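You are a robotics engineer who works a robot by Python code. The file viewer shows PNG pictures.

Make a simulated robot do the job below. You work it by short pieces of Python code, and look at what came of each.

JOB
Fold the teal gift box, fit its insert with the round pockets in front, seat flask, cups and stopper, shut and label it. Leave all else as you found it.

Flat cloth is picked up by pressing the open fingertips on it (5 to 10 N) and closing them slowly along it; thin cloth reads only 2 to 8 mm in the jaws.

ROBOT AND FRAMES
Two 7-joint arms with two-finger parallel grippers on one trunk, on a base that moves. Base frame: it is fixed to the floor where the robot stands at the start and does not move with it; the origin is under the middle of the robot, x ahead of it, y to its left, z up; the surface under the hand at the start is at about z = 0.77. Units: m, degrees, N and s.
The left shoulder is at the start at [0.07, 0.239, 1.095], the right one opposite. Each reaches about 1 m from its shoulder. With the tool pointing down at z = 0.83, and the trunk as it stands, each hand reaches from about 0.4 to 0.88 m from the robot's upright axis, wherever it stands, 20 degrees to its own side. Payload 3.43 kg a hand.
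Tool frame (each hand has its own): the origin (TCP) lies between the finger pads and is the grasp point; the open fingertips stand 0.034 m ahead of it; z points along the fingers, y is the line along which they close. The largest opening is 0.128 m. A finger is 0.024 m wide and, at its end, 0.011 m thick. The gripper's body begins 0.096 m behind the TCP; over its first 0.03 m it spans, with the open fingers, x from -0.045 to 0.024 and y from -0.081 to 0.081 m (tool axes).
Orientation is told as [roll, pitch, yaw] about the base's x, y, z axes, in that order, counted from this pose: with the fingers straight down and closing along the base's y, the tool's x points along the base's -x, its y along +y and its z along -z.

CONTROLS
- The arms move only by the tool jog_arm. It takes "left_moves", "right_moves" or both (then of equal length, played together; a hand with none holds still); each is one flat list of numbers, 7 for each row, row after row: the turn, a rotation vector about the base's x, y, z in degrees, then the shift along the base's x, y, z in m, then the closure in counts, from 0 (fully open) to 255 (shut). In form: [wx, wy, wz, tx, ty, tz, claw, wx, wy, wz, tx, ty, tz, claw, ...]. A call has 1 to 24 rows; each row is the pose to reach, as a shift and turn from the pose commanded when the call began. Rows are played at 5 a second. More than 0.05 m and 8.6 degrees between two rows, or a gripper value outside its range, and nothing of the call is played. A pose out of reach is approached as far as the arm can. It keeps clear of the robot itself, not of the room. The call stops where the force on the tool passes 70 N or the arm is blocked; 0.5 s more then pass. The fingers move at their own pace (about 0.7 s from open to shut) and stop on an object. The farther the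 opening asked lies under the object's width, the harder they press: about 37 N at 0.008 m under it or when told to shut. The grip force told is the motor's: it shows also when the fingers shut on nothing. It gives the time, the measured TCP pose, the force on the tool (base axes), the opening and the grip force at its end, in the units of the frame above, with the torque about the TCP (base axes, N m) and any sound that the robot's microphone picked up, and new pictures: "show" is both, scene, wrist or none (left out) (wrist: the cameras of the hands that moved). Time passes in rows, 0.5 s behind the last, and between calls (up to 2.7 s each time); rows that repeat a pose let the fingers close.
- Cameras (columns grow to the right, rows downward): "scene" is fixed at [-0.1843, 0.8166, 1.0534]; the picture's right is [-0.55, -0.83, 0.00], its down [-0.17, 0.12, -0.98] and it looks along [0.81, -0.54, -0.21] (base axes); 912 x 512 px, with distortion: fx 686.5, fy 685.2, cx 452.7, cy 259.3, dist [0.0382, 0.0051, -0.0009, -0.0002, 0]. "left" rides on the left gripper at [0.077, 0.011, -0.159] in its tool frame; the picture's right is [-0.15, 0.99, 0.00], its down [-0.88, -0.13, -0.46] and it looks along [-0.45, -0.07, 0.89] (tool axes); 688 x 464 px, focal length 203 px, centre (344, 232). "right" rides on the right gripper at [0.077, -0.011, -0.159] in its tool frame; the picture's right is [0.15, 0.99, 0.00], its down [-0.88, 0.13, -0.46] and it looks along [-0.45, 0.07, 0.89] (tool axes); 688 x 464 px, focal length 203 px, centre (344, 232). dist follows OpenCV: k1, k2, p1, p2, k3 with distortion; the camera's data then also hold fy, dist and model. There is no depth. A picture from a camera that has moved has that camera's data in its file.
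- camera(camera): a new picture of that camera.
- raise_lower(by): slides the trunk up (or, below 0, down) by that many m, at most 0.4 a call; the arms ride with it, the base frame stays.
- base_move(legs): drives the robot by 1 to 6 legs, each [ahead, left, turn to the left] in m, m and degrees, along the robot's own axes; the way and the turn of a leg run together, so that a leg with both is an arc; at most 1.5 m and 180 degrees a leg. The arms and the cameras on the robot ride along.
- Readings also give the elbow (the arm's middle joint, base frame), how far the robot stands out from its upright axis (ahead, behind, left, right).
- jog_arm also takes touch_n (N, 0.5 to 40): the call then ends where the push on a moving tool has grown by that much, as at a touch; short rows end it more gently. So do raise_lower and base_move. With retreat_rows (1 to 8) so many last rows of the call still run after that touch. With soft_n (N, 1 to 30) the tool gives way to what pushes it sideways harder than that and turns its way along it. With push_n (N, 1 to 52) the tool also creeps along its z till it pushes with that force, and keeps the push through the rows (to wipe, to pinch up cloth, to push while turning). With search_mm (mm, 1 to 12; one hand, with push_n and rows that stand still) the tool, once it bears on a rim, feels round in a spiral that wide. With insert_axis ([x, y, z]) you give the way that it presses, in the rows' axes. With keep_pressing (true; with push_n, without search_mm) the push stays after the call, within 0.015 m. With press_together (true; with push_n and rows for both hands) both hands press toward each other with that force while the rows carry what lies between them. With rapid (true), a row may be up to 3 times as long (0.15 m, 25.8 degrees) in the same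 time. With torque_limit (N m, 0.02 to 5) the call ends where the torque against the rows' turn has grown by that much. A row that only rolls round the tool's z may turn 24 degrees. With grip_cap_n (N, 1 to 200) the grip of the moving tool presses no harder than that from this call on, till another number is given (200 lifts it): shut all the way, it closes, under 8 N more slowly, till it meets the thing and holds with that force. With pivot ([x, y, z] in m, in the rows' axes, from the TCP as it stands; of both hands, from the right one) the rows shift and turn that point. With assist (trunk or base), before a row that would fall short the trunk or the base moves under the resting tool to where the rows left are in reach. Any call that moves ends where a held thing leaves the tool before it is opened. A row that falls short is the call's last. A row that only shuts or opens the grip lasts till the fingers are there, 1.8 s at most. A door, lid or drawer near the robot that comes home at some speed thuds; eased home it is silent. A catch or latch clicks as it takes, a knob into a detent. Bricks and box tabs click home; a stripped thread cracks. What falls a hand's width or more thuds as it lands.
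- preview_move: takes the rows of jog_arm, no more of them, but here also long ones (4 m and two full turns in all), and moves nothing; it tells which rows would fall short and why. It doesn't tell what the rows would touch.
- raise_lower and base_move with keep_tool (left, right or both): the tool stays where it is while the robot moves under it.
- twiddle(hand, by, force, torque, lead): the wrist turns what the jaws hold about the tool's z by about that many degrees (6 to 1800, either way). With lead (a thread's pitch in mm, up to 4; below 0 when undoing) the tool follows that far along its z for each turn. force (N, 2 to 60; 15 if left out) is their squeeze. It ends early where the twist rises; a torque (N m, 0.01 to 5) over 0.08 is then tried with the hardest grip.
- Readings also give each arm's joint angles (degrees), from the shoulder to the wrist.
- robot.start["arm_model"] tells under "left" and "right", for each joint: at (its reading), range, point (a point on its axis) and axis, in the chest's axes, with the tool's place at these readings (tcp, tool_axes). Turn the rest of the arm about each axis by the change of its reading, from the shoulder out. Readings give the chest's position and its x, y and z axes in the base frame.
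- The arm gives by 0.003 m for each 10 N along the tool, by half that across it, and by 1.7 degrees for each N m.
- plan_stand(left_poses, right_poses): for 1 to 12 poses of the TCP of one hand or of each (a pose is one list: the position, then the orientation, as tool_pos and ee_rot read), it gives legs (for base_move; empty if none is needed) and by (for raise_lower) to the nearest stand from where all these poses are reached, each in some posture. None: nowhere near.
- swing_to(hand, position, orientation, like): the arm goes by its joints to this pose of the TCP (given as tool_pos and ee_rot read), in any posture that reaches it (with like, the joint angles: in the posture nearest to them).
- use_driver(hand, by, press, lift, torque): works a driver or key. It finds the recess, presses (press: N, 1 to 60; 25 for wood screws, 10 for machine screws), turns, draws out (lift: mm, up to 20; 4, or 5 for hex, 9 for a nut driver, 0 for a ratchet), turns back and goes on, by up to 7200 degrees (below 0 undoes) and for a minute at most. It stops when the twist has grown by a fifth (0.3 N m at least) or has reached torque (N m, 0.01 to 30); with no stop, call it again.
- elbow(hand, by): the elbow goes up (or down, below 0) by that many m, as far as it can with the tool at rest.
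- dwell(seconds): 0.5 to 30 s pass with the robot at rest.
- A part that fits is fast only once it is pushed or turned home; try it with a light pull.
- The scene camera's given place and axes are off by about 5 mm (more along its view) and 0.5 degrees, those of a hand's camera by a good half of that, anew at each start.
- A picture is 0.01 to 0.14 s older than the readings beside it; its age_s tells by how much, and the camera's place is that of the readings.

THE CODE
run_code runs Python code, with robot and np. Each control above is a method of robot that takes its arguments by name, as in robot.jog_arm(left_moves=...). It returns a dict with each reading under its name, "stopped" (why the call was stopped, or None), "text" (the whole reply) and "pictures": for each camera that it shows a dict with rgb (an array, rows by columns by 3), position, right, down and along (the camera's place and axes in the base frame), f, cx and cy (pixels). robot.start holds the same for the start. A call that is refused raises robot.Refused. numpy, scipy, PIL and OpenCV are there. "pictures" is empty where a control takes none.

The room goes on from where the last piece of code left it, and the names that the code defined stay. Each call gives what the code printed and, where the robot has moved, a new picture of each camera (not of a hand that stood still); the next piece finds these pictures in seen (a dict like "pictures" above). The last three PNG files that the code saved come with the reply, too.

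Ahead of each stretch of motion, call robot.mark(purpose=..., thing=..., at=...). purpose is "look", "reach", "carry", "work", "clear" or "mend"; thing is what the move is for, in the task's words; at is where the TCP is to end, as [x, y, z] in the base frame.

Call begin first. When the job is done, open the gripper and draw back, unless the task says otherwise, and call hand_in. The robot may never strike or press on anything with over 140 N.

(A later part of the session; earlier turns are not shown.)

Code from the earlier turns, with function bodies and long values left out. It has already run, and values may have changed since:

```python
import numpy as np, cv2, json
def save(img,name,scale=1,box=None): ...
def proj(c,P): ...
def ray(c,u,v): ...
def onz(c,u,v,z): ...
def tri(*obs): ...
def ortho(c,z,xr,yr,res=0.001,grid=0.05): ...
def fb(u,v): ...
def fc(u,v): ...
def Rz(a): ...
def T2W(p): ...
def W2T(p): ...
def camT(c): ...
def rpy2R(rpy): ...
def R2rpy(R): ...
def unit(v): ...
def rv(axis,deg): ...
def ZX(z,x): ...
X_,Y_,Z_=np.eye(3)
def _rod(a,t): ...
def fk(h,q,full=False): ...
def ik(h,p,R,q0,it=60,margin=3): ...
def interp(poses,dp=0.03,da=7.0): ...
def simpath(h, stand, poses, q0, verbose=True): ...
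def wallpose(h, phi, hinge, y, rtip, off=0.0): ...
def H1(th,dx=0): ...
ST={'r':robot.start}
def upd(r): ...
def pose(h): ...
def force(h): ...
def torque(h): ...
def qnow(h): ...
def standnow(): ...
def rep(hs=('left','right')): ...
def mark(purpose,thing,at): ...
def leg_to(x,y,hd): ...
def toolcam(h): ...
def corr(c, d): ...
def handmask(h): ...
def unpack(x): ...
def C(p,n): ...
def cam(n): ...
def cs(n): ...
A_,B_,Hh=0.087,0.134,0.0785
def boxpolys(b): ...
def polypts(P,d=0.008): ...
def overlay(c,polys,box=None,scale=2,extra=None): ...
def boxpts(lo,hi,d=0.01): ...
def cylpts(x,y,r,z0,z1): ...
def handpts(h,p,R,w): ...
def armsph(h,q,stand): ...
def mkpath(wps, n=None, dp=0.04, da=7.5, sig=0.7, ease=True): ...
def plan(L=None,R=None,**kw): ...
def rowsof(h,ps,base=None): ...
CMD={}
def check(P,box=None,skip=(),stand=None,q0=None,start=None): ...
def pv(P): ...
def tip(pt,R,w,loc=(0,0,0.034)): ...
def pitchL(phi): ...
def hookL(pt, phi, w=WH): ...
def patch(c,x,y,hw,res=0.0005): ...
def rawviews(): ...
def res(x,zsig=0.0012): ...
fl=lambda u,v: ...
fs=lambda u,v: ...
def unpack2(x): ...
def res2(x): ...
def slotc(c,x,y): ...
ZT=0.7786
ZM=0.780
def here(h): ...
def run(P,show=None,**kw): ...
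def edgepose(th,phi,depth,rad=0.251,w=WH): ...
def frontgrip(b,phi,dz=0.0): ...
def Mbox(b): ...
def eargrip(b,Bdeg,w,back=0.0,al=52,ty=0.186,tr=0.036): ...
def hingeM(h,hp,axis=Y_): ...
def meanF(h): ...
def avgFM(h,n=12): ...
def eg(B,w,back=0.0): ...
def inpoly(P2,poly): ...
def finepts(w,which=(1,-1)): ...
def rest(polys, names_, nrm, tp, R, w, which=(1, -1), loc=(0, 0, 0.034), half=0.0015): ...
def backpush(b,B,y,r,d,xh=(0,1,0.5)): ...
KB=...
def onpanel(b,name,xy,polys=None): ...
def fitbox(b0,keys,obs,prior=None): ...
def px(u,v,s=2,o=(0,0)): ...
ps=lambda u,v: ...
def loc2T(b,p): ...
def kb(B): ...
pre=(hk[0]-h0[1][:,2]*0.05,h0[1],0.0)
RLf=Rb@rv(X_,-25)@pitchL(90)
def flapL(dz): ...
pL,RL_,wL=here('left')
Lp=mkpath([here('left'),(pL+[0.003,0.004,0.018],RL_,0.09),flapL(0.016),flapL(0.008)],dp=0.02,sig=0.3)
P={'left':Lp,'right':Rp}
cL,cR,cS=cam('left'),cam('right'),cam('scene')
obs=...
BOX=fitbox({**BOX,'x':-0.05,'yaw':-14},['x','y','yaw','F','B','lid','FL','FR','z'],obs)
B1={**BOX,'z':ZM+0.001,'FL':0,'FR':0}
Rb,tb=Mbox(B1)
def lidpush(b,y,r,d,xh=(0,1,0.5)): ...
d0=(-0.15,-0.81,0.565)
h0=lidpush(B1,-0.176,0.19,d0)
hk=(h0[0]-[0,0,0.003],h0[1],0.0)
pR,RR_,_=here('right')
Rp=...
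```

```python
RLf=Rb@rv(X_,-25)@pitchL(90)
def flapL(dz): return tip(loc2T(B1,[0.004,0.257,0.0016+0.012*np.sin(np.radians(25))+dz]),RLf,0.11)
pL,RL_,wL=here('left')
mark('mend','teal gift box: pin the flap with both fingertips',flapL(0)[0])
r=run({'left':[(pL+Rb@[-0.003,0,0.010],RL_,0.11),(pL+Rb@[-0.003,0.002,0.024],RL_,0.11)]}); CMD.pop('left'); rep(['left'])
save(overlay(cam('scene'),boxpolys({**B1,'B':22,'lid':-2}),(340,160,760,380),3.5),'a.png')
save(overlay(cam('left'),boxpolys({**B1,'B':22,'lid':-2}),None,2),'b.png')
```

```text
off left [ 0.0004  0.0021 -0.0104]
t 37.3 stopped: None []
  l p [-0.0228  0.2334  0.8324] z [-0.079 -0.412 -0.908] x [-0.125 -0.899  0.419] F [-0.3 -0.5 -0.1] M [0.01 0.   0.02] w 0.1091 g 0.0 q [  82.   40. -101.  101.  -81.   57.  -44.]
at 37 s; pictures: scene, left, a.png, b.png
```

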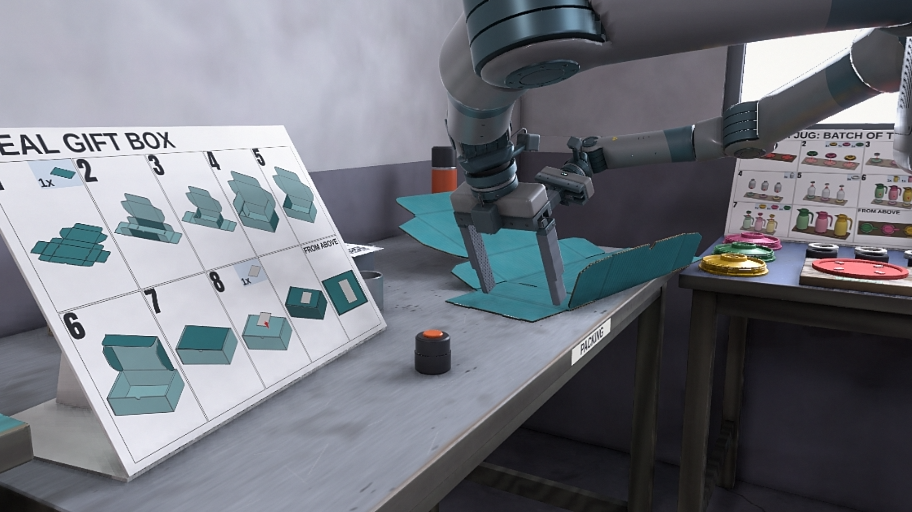

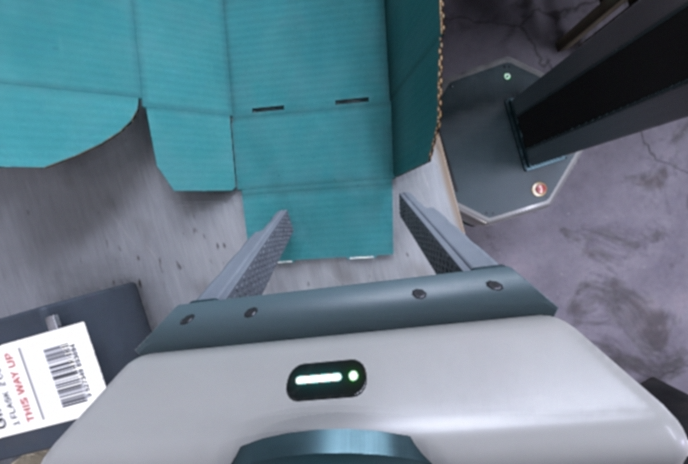

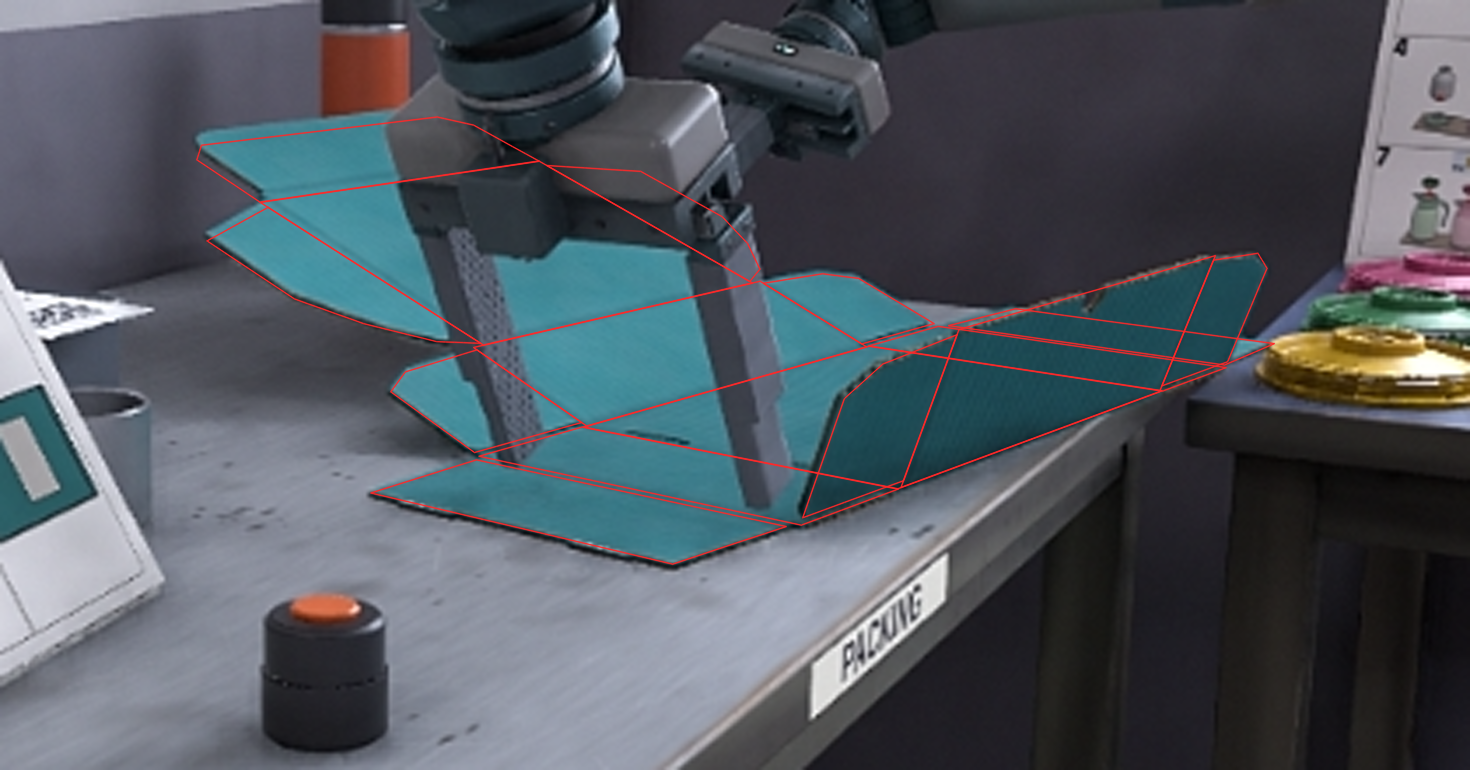

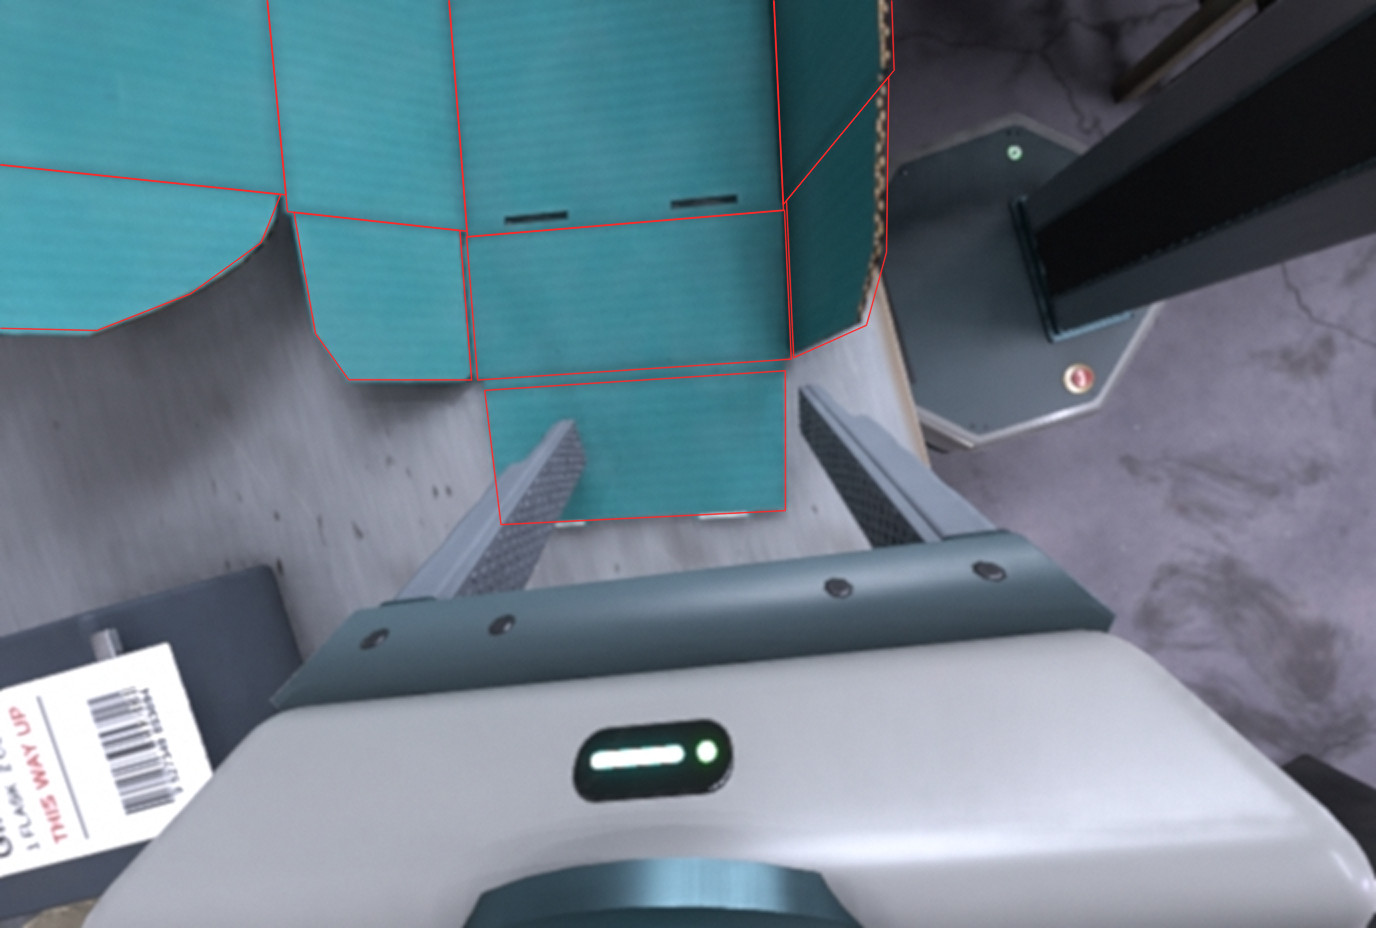

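```python
r=run({'left':[flapL(0.013),flapL(0.006)]})
r=run({'left':[here('left')]*2},push_n=25,keep_pressing=True,insert_axis=[0,0,-1]); rep(['left'])
KB[0]=[22,-0.165,0.188,*d0]; KB[1]=[32,-0.16,0.185,-0.13,-0.79,0.60]
Bs=list(np.arange(28,113,8.4))
P={'right':[kb(B) for B in Bs]}
check(P,[{**B1,'B':B,'lid':0} for B in Bs]); pv(P)
mark('work','teal gift box: fold the back wall up',P['right'][-1][0])
r=run(P); rep()
save(overlay(cam('scene'),boxpolys({**B1,'B':Bs[-1],'lid':0}),(340,20,760,380),3),'a.png')
save(overlay(cam('right'),boxpolys({**B1,'B':Bs[-1],'lid':0}),None,2),'b.png')
```

```text
> left_mean force: [-1.3, -0.16, 5.74]
  > right_mean force: [0.27, 0.05, 0.02]
t 39.3 stopped: None []
  l p [0.0124 0.2327 0.819 ] z [-0.096 -0.413 -0.906] x [-0.209 -0.881  0.424] F [-4.7 -0.2 13.8] M [-0.01  0.17  0.01] w 0.1091 g 0.1 q [ 80.  36. -99.  91. -77.  60. -56.]
rows 11 ik {'right': array([0., 0.])} q {'right': array([ 64.,  63., -66.,  95., -62.,  78., -52.])}
  near: r-fing-b_DR 0.001@3, l-fing-b_IL 0.003@0, l-fing-table 0.004@0, r-fing-b_lid 0.011@10, l-fing-b_BL 0.033@10, l-fing-b_OL 0.033@0
every row is in reach
t 42.2 stopped: None []
  l p [0.0125 0.2328 0.8188] z [-0.098 -0.418 -0.903] x [-0.207 -0.879  0.429] F [-7.6  1.6 25. ] M [-0.02  0.24 -0.05] w 0.1091 g 0.0 q [ 80.  36. -99.  90. -77.  60. -57.]
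  r p [-0.0316 -0.1967  0.9332] z [-0.122  0.661 -0.74 ] x [0.232 0.744 0.627] F [-0.2 -0.4  2.1] M [0.01 0.02 0.  ] w 0.0 g 29.3 q [ 63.  63. -65.  95. -62.  78. -52.]
at 42 s; pictures: scene, right, left, a.png, b.png
```

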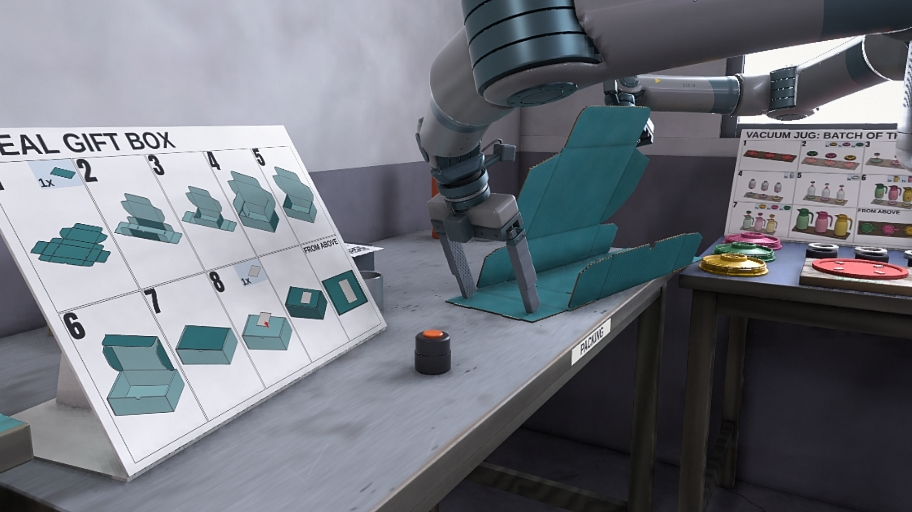

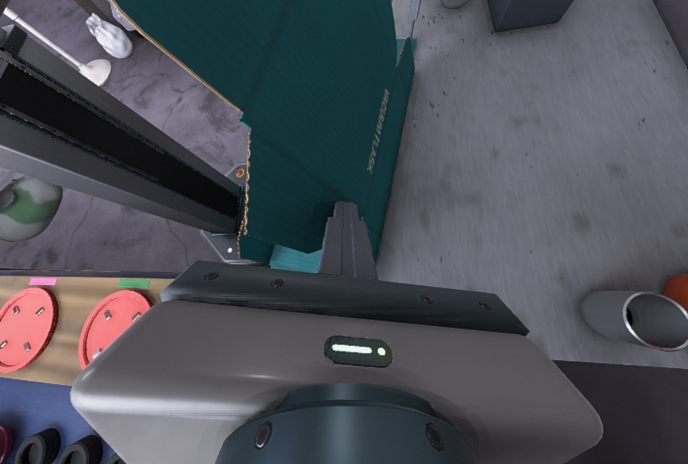

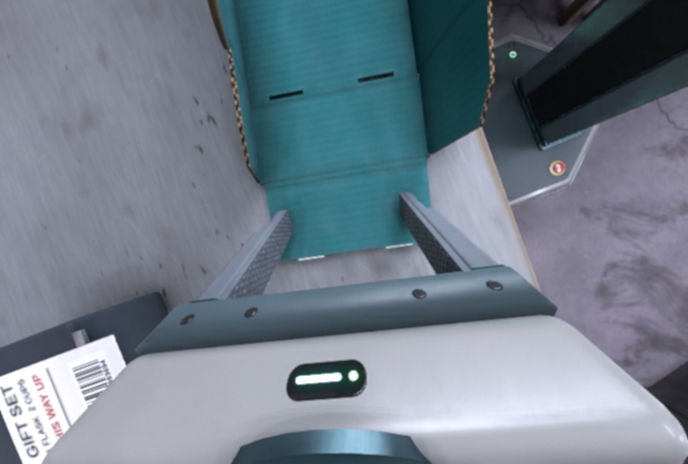

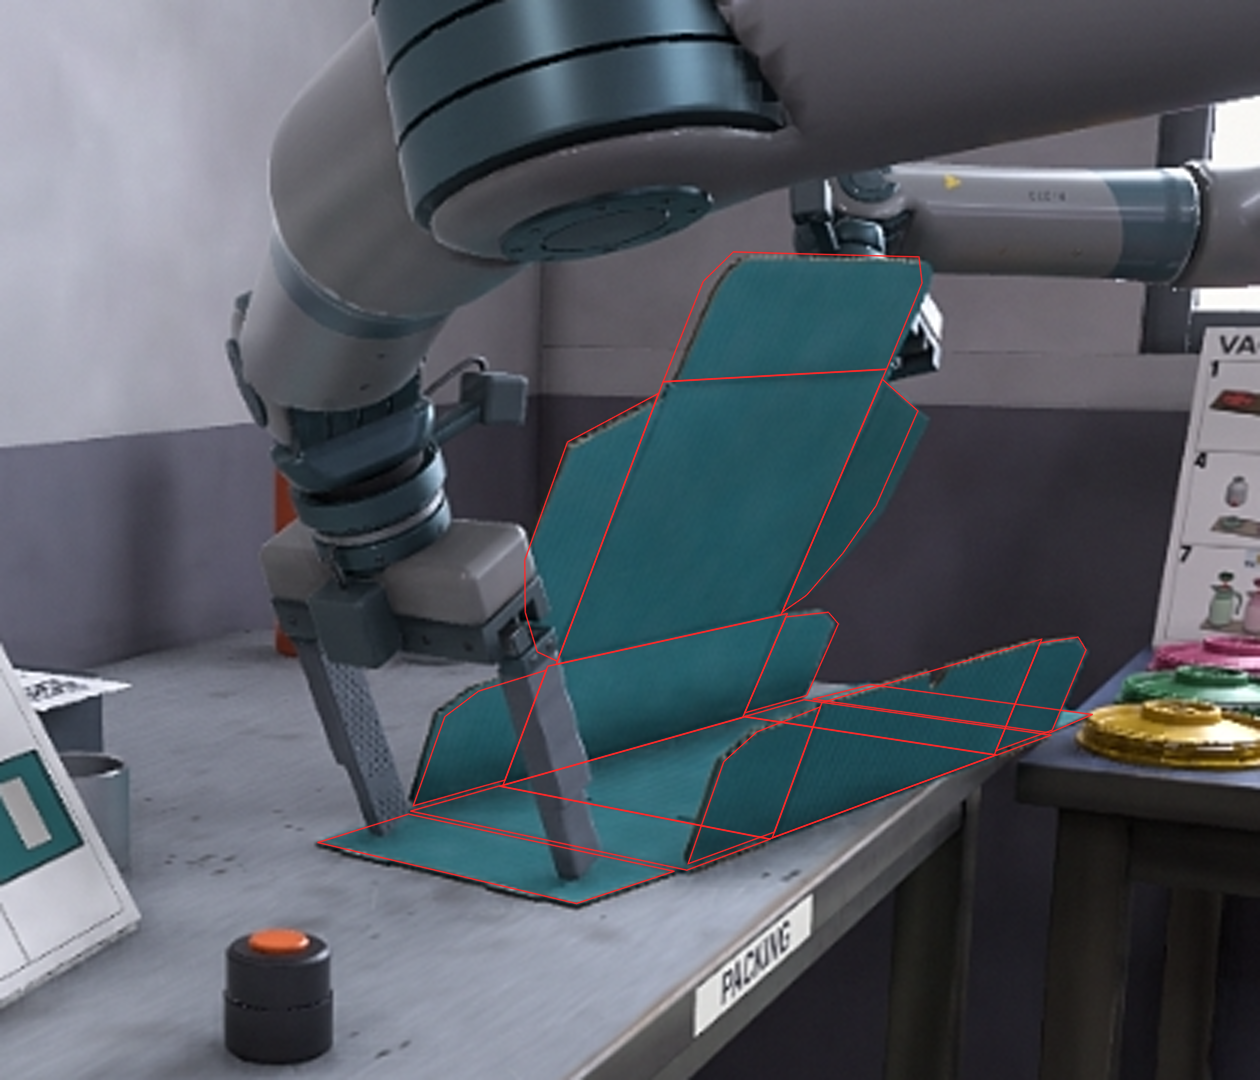

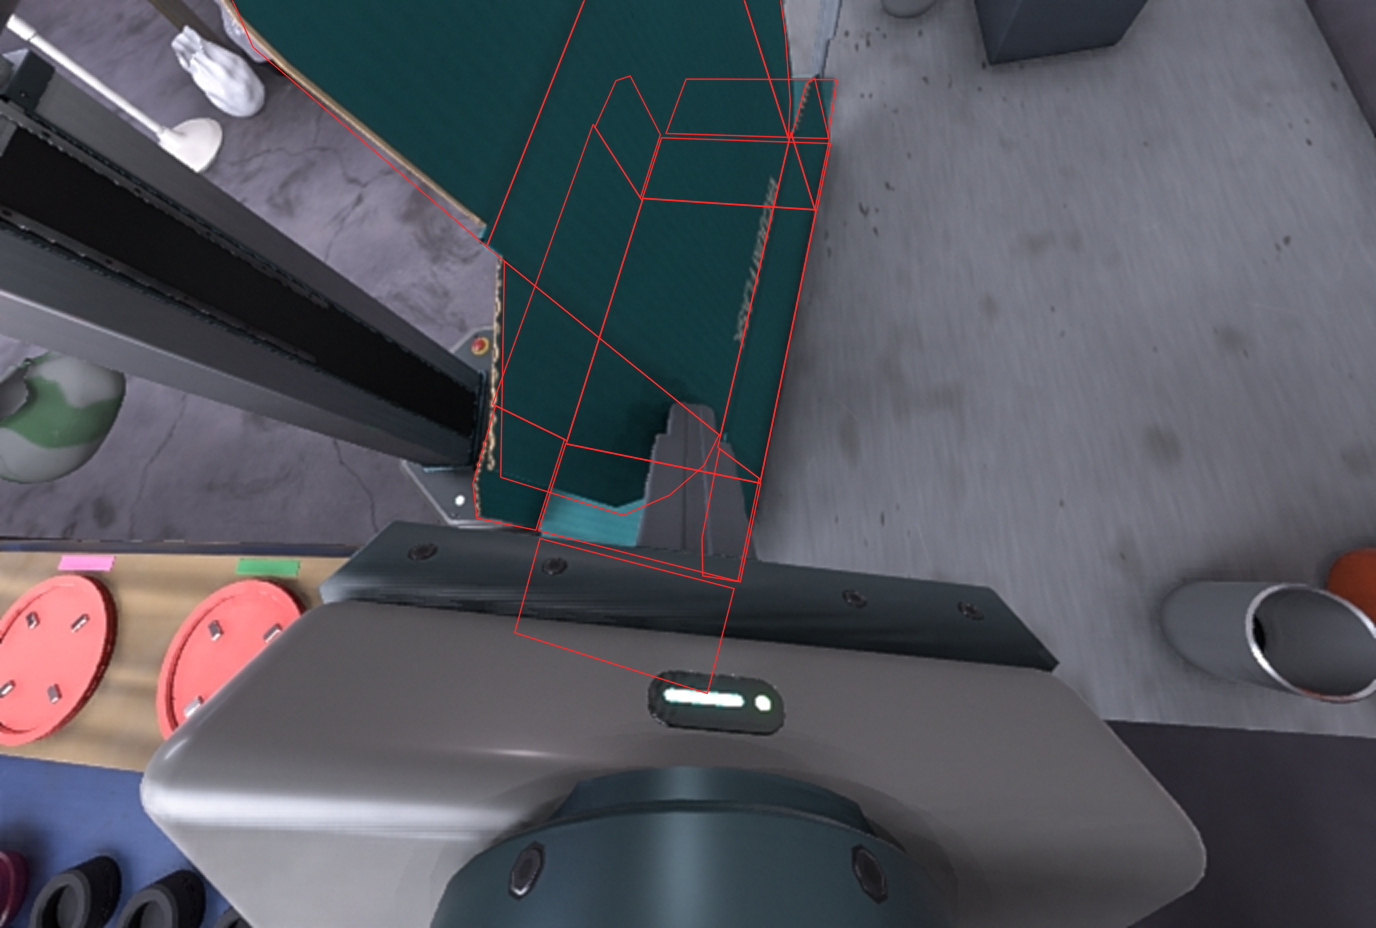

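```python
KB=np.vstack([KB,[158,-0.10,0.06,0.1,-0.45,0.88]])
Bs=[118,124,130,136,142,142]
P={'right':[kb(B) for B in Bs]}
check(P,[{**B1,'B':B,'lid':0} for B in Bs]); pv(P)
mark('work','teal gift box: over-fold the back wall',P['right'][-1][0])
r=run(P); rep()
save(overlay(cam('scene'),boxpolys({**B1,'B':Bs[-1],'lid':0}),(400,100,800,380),3.5),'a.png')
```

```text
rows 6 ik {'right': array([0., 0.])} q {'right': array([ 61.,  60., -71., 102., -78.,  68., -43.])}
  near: r-fing-b_DR 0.002@0, r-fing-b_B 0.002@3, r-fing-b_lid 0.003@2, l-fing-b_IL 0.003@0, l-fing-table 0.004@0, r-fing-b_BR 0.011@2, l-fing-b_BL 0.031@4, l-fing-b_OL 0.033@0
every row is in reach
off right [-0.0007 -0.0034  0.0053]
t 43.8 stopped: None []
  l p [0.0125 0.2328 0.8188] z [-0.098 -0.414 -0.905] x [-0.209 -0.88   0.426] F [-5.8  2.6 23.9] M [ 0.    0.26 -0.05] w 0.1091 g 0.1 q [ 80.  36. -99.  90. -77.  60. -57.]
  r p [-0.0332 -0.1602  0.8642] z [-0.033  0.548 -0.836] x [0.206 0.822 0.531] F [-0.2 -5.  10. ] M [-0.04  0.14  0.08] w 0.0 g 29.0 q [ 62.  60. -72. 102. -77.  68. -44.]
at 44 s; pictures: scene, right, a.png
```

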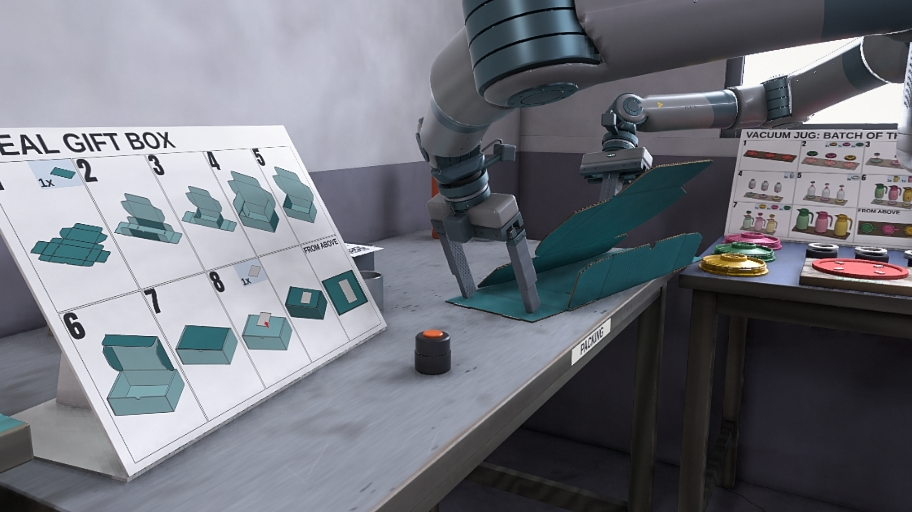

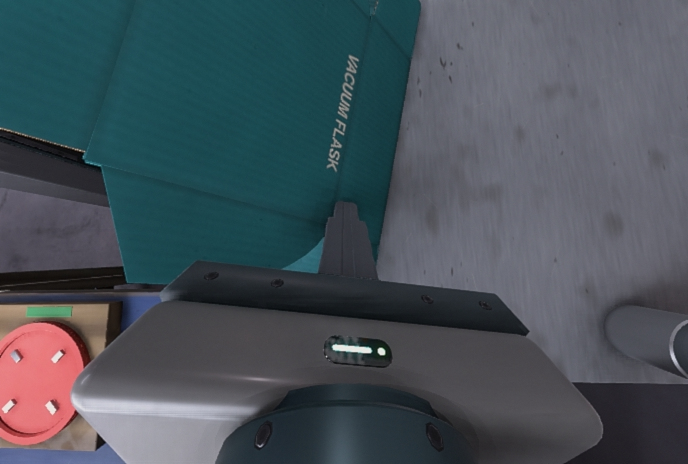

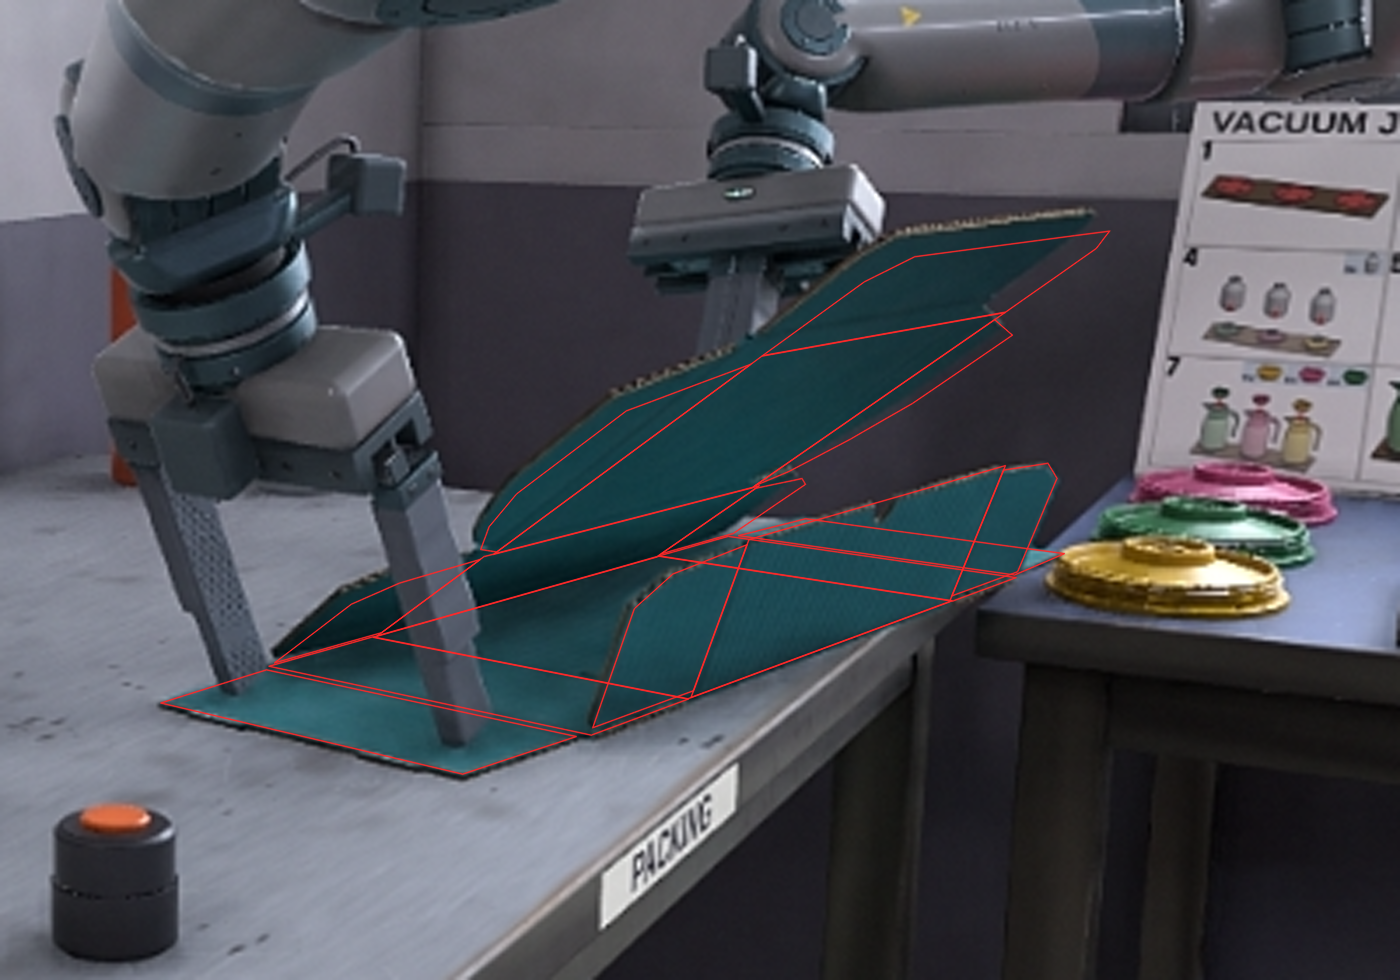

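```python
P={'right':[kb(B) for B in (148,153,157,157,157,157)]}
r=run(P); rep()
save(overlay(cam('scene'),boxpolys({**B1,'B':147,'lid':0}),(400,100,800,380),3.5),'a.png')
```

```text
off right [ 0.0019 -0.004   0.0109]
  > left_mean force: [-5.24, -1.17, 26.06]
  > right_mean force: [8.36, -5.22, 25.76]
t 45.8 stopped: None []
  l p [0.0126 0.2329 0.8188] z [-0.099 -0.416 -0.904] x [-0.21  -0.879  0.427] F [-4.9  1.7 24.4] M [-0.01  0.3  -0.07] w 0.1091 g 0.0 q [ 80.  36. -99.  90. -77.  60. -57.]
  r p [-0.0382 -0.1538  0.8544] z [ 0.012  0.475 -0.88 ] x [0.199 0.861 0.468] F [ 4.9 -9.6 25.8] M [-0.1   0.07  0.02] w 0.0 g 28.6 q [ 63.  60. -73. 107. -85.  66. -37.]
at 46 s; pictures: scene, right, a.png
```

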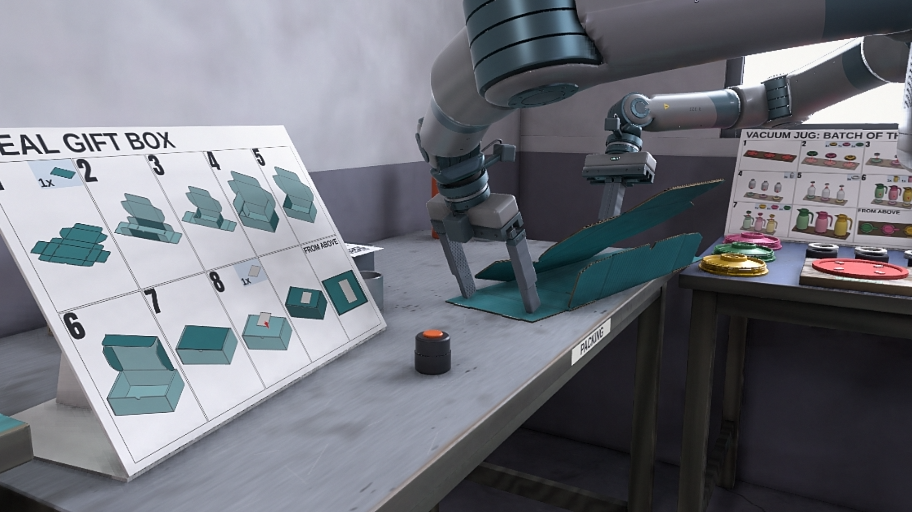

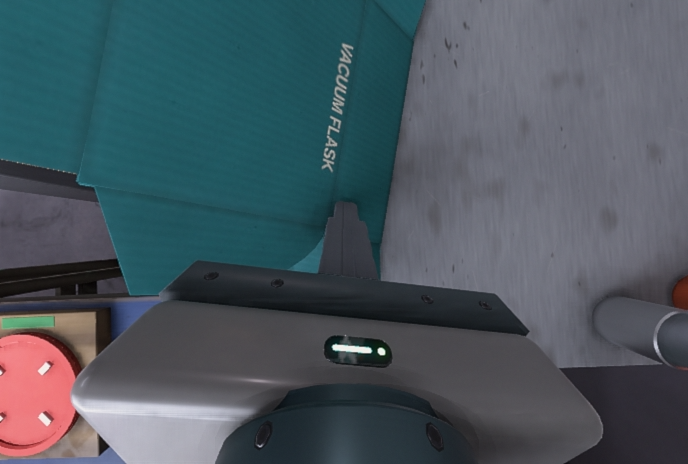

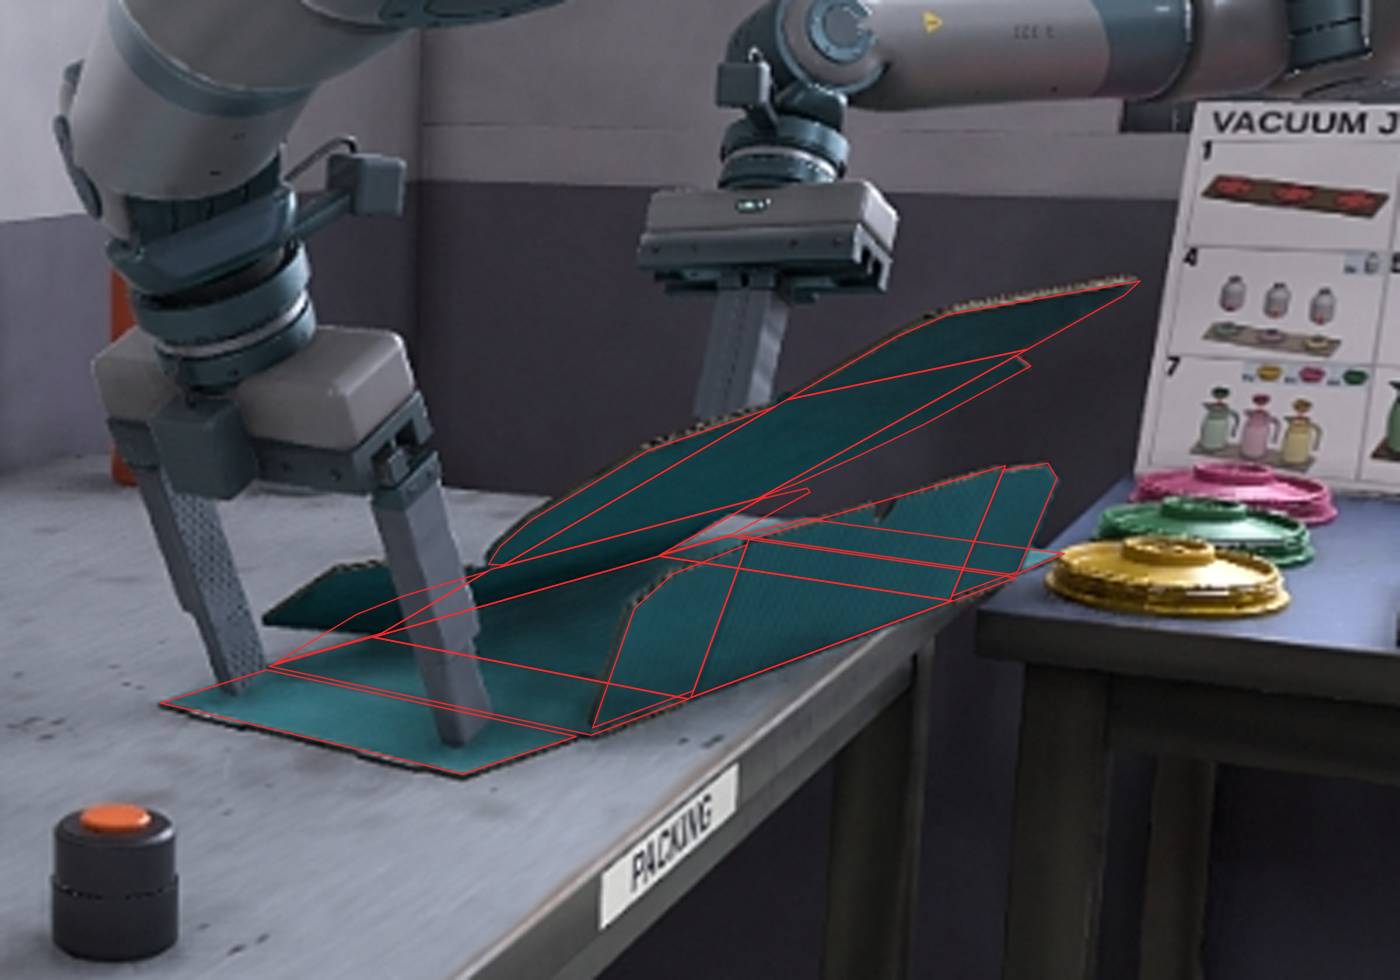

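```python
def bp(B,y,r,d): return backpush(B1,B,y,r,Rb@np.array(d,float),Rb@np.array([0,1,0.5]))
seq=[(145,-0.10,0.06,(0.13,-0.52,0.84)),(134,-0.10,0.06,(0.19,-0.58,0.79)),(122,-0.105,0.06,(0.26,-0.63,0.73)),(110,-0.11,0.06,(0.33,-0.67,0.66)),(98,-0.12,0.058,(0.39,-0.70,0.60)),(87,-0.135,0.056,(0.42,-0.71,0.56)),(76,-0.165,0.052,(0.40,-0.73,0.55)),(62,-0.19,0.048,(0.38,-0.74,0.55))]
P={'right':[bp(*s) for s in seq]}
check(P,[{**B1,'B':max(s[0],70),'lid':0} for s in seq]); pv(P)
print(np.array([p[0] for p in P['right']]))
```

```text
rows 8 ik {'right': array([0., 0.])} q {'right': array([ 59.,  49., -67.,  50., -51.,  94., -82.])}
  near: r-fing-b_BR 0.002@4, r-fing-b_B 0.002@2, l-fing-b_IL 0.002@0, l-fing-table 0.004@0, r-fing-b_lid 0.011@4, r-fing-b_DR 0.013@4, r-body-b_DR 0.022@4, r-fing-table 0.024@7, l-fing-b_BL 0.031@0, l-fing-b_OL 0.033@0
every row is in reach
[[-0.0308 -0.1543  0.8535]
 [-0.0195 -0.159   0.8597]
 [-0.0069 -0.1688  0.8633]
 [ 0.0063 -0.1784  0.8638]
 [ 0.0181 -0.1924  0.8598]
 [ 0.0257 -0.2101  0.8543]
 [ 0.026  -0.2416  0.8463]
 [ 0.0301 -0.2686  0.8345]]
at 48 s; pictures: scene, right
```

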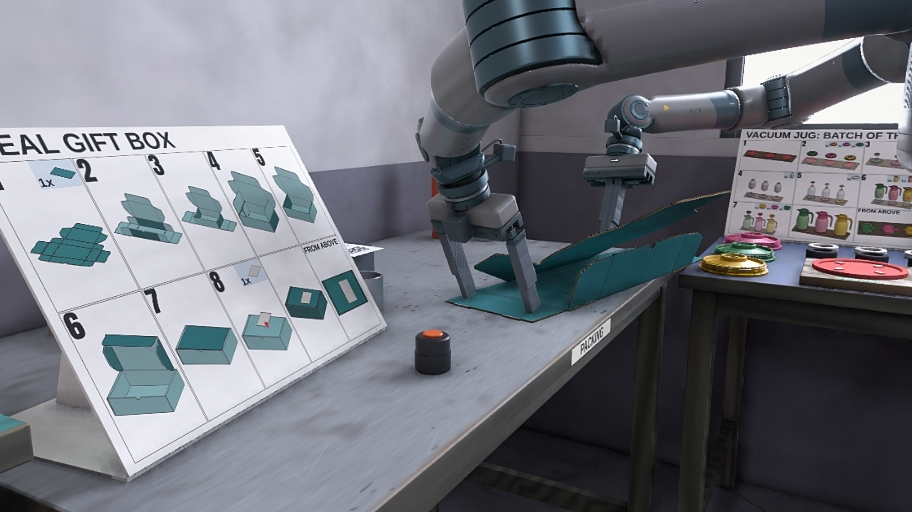

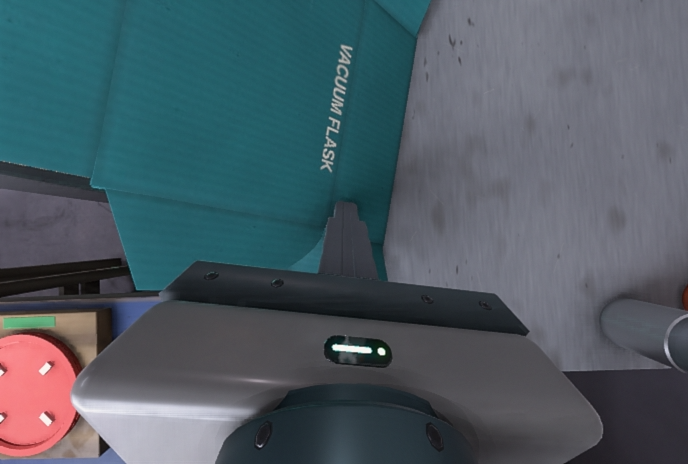

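```python
P={'right':[bp(*s) for s in seq[:-2]]+[bp(72,-0.16,0.052,(0.40,-0.73,0.55)),bp(52,-0.185,0.055,(0.38,-0.74,0.55))]}
mark('work','teal gift box: let the back wall rise',P['right'][-1][0])
r=run(P); rep()
BOX={**B1,'B':80,'lid':0}
save(overlay(cam('scene'),boxpolys(BOX),(340,20,760,380),3),'a.png')
save(overlay(cam('right'),boxpolys(BOX),None,2),'b.png')
save(overlay(cam('left'),boxpolys(BOX),None,2),'c.png')
```

```text
t 51.0 stopped: None []
  l p [0.0126 0.2329 0.8188] z [-0.1   -0.417 -0.903] x [-0.21  -0.879  0.429] F [-5.4  0.8 24.6] M [-0.04  0.26 -0.02] w 0.1091 g 0.1 q [ 80.  36. -99.  91. -77.  60. -57.]
  r p [ 0.0433 -0.2649  0.8313] z [-0.201  0.814 -0.546] x [0.316 0.581 0.75 ] F [ 0.5 -0.3  0.1] M [ 0.01  0.   -0.01] w 0.0 g 28.6 q [ 59.  47. -65.  48. -52.  95. -82.]
at 51 s; pictures: scene, right, a.png, b.png, c.png
```

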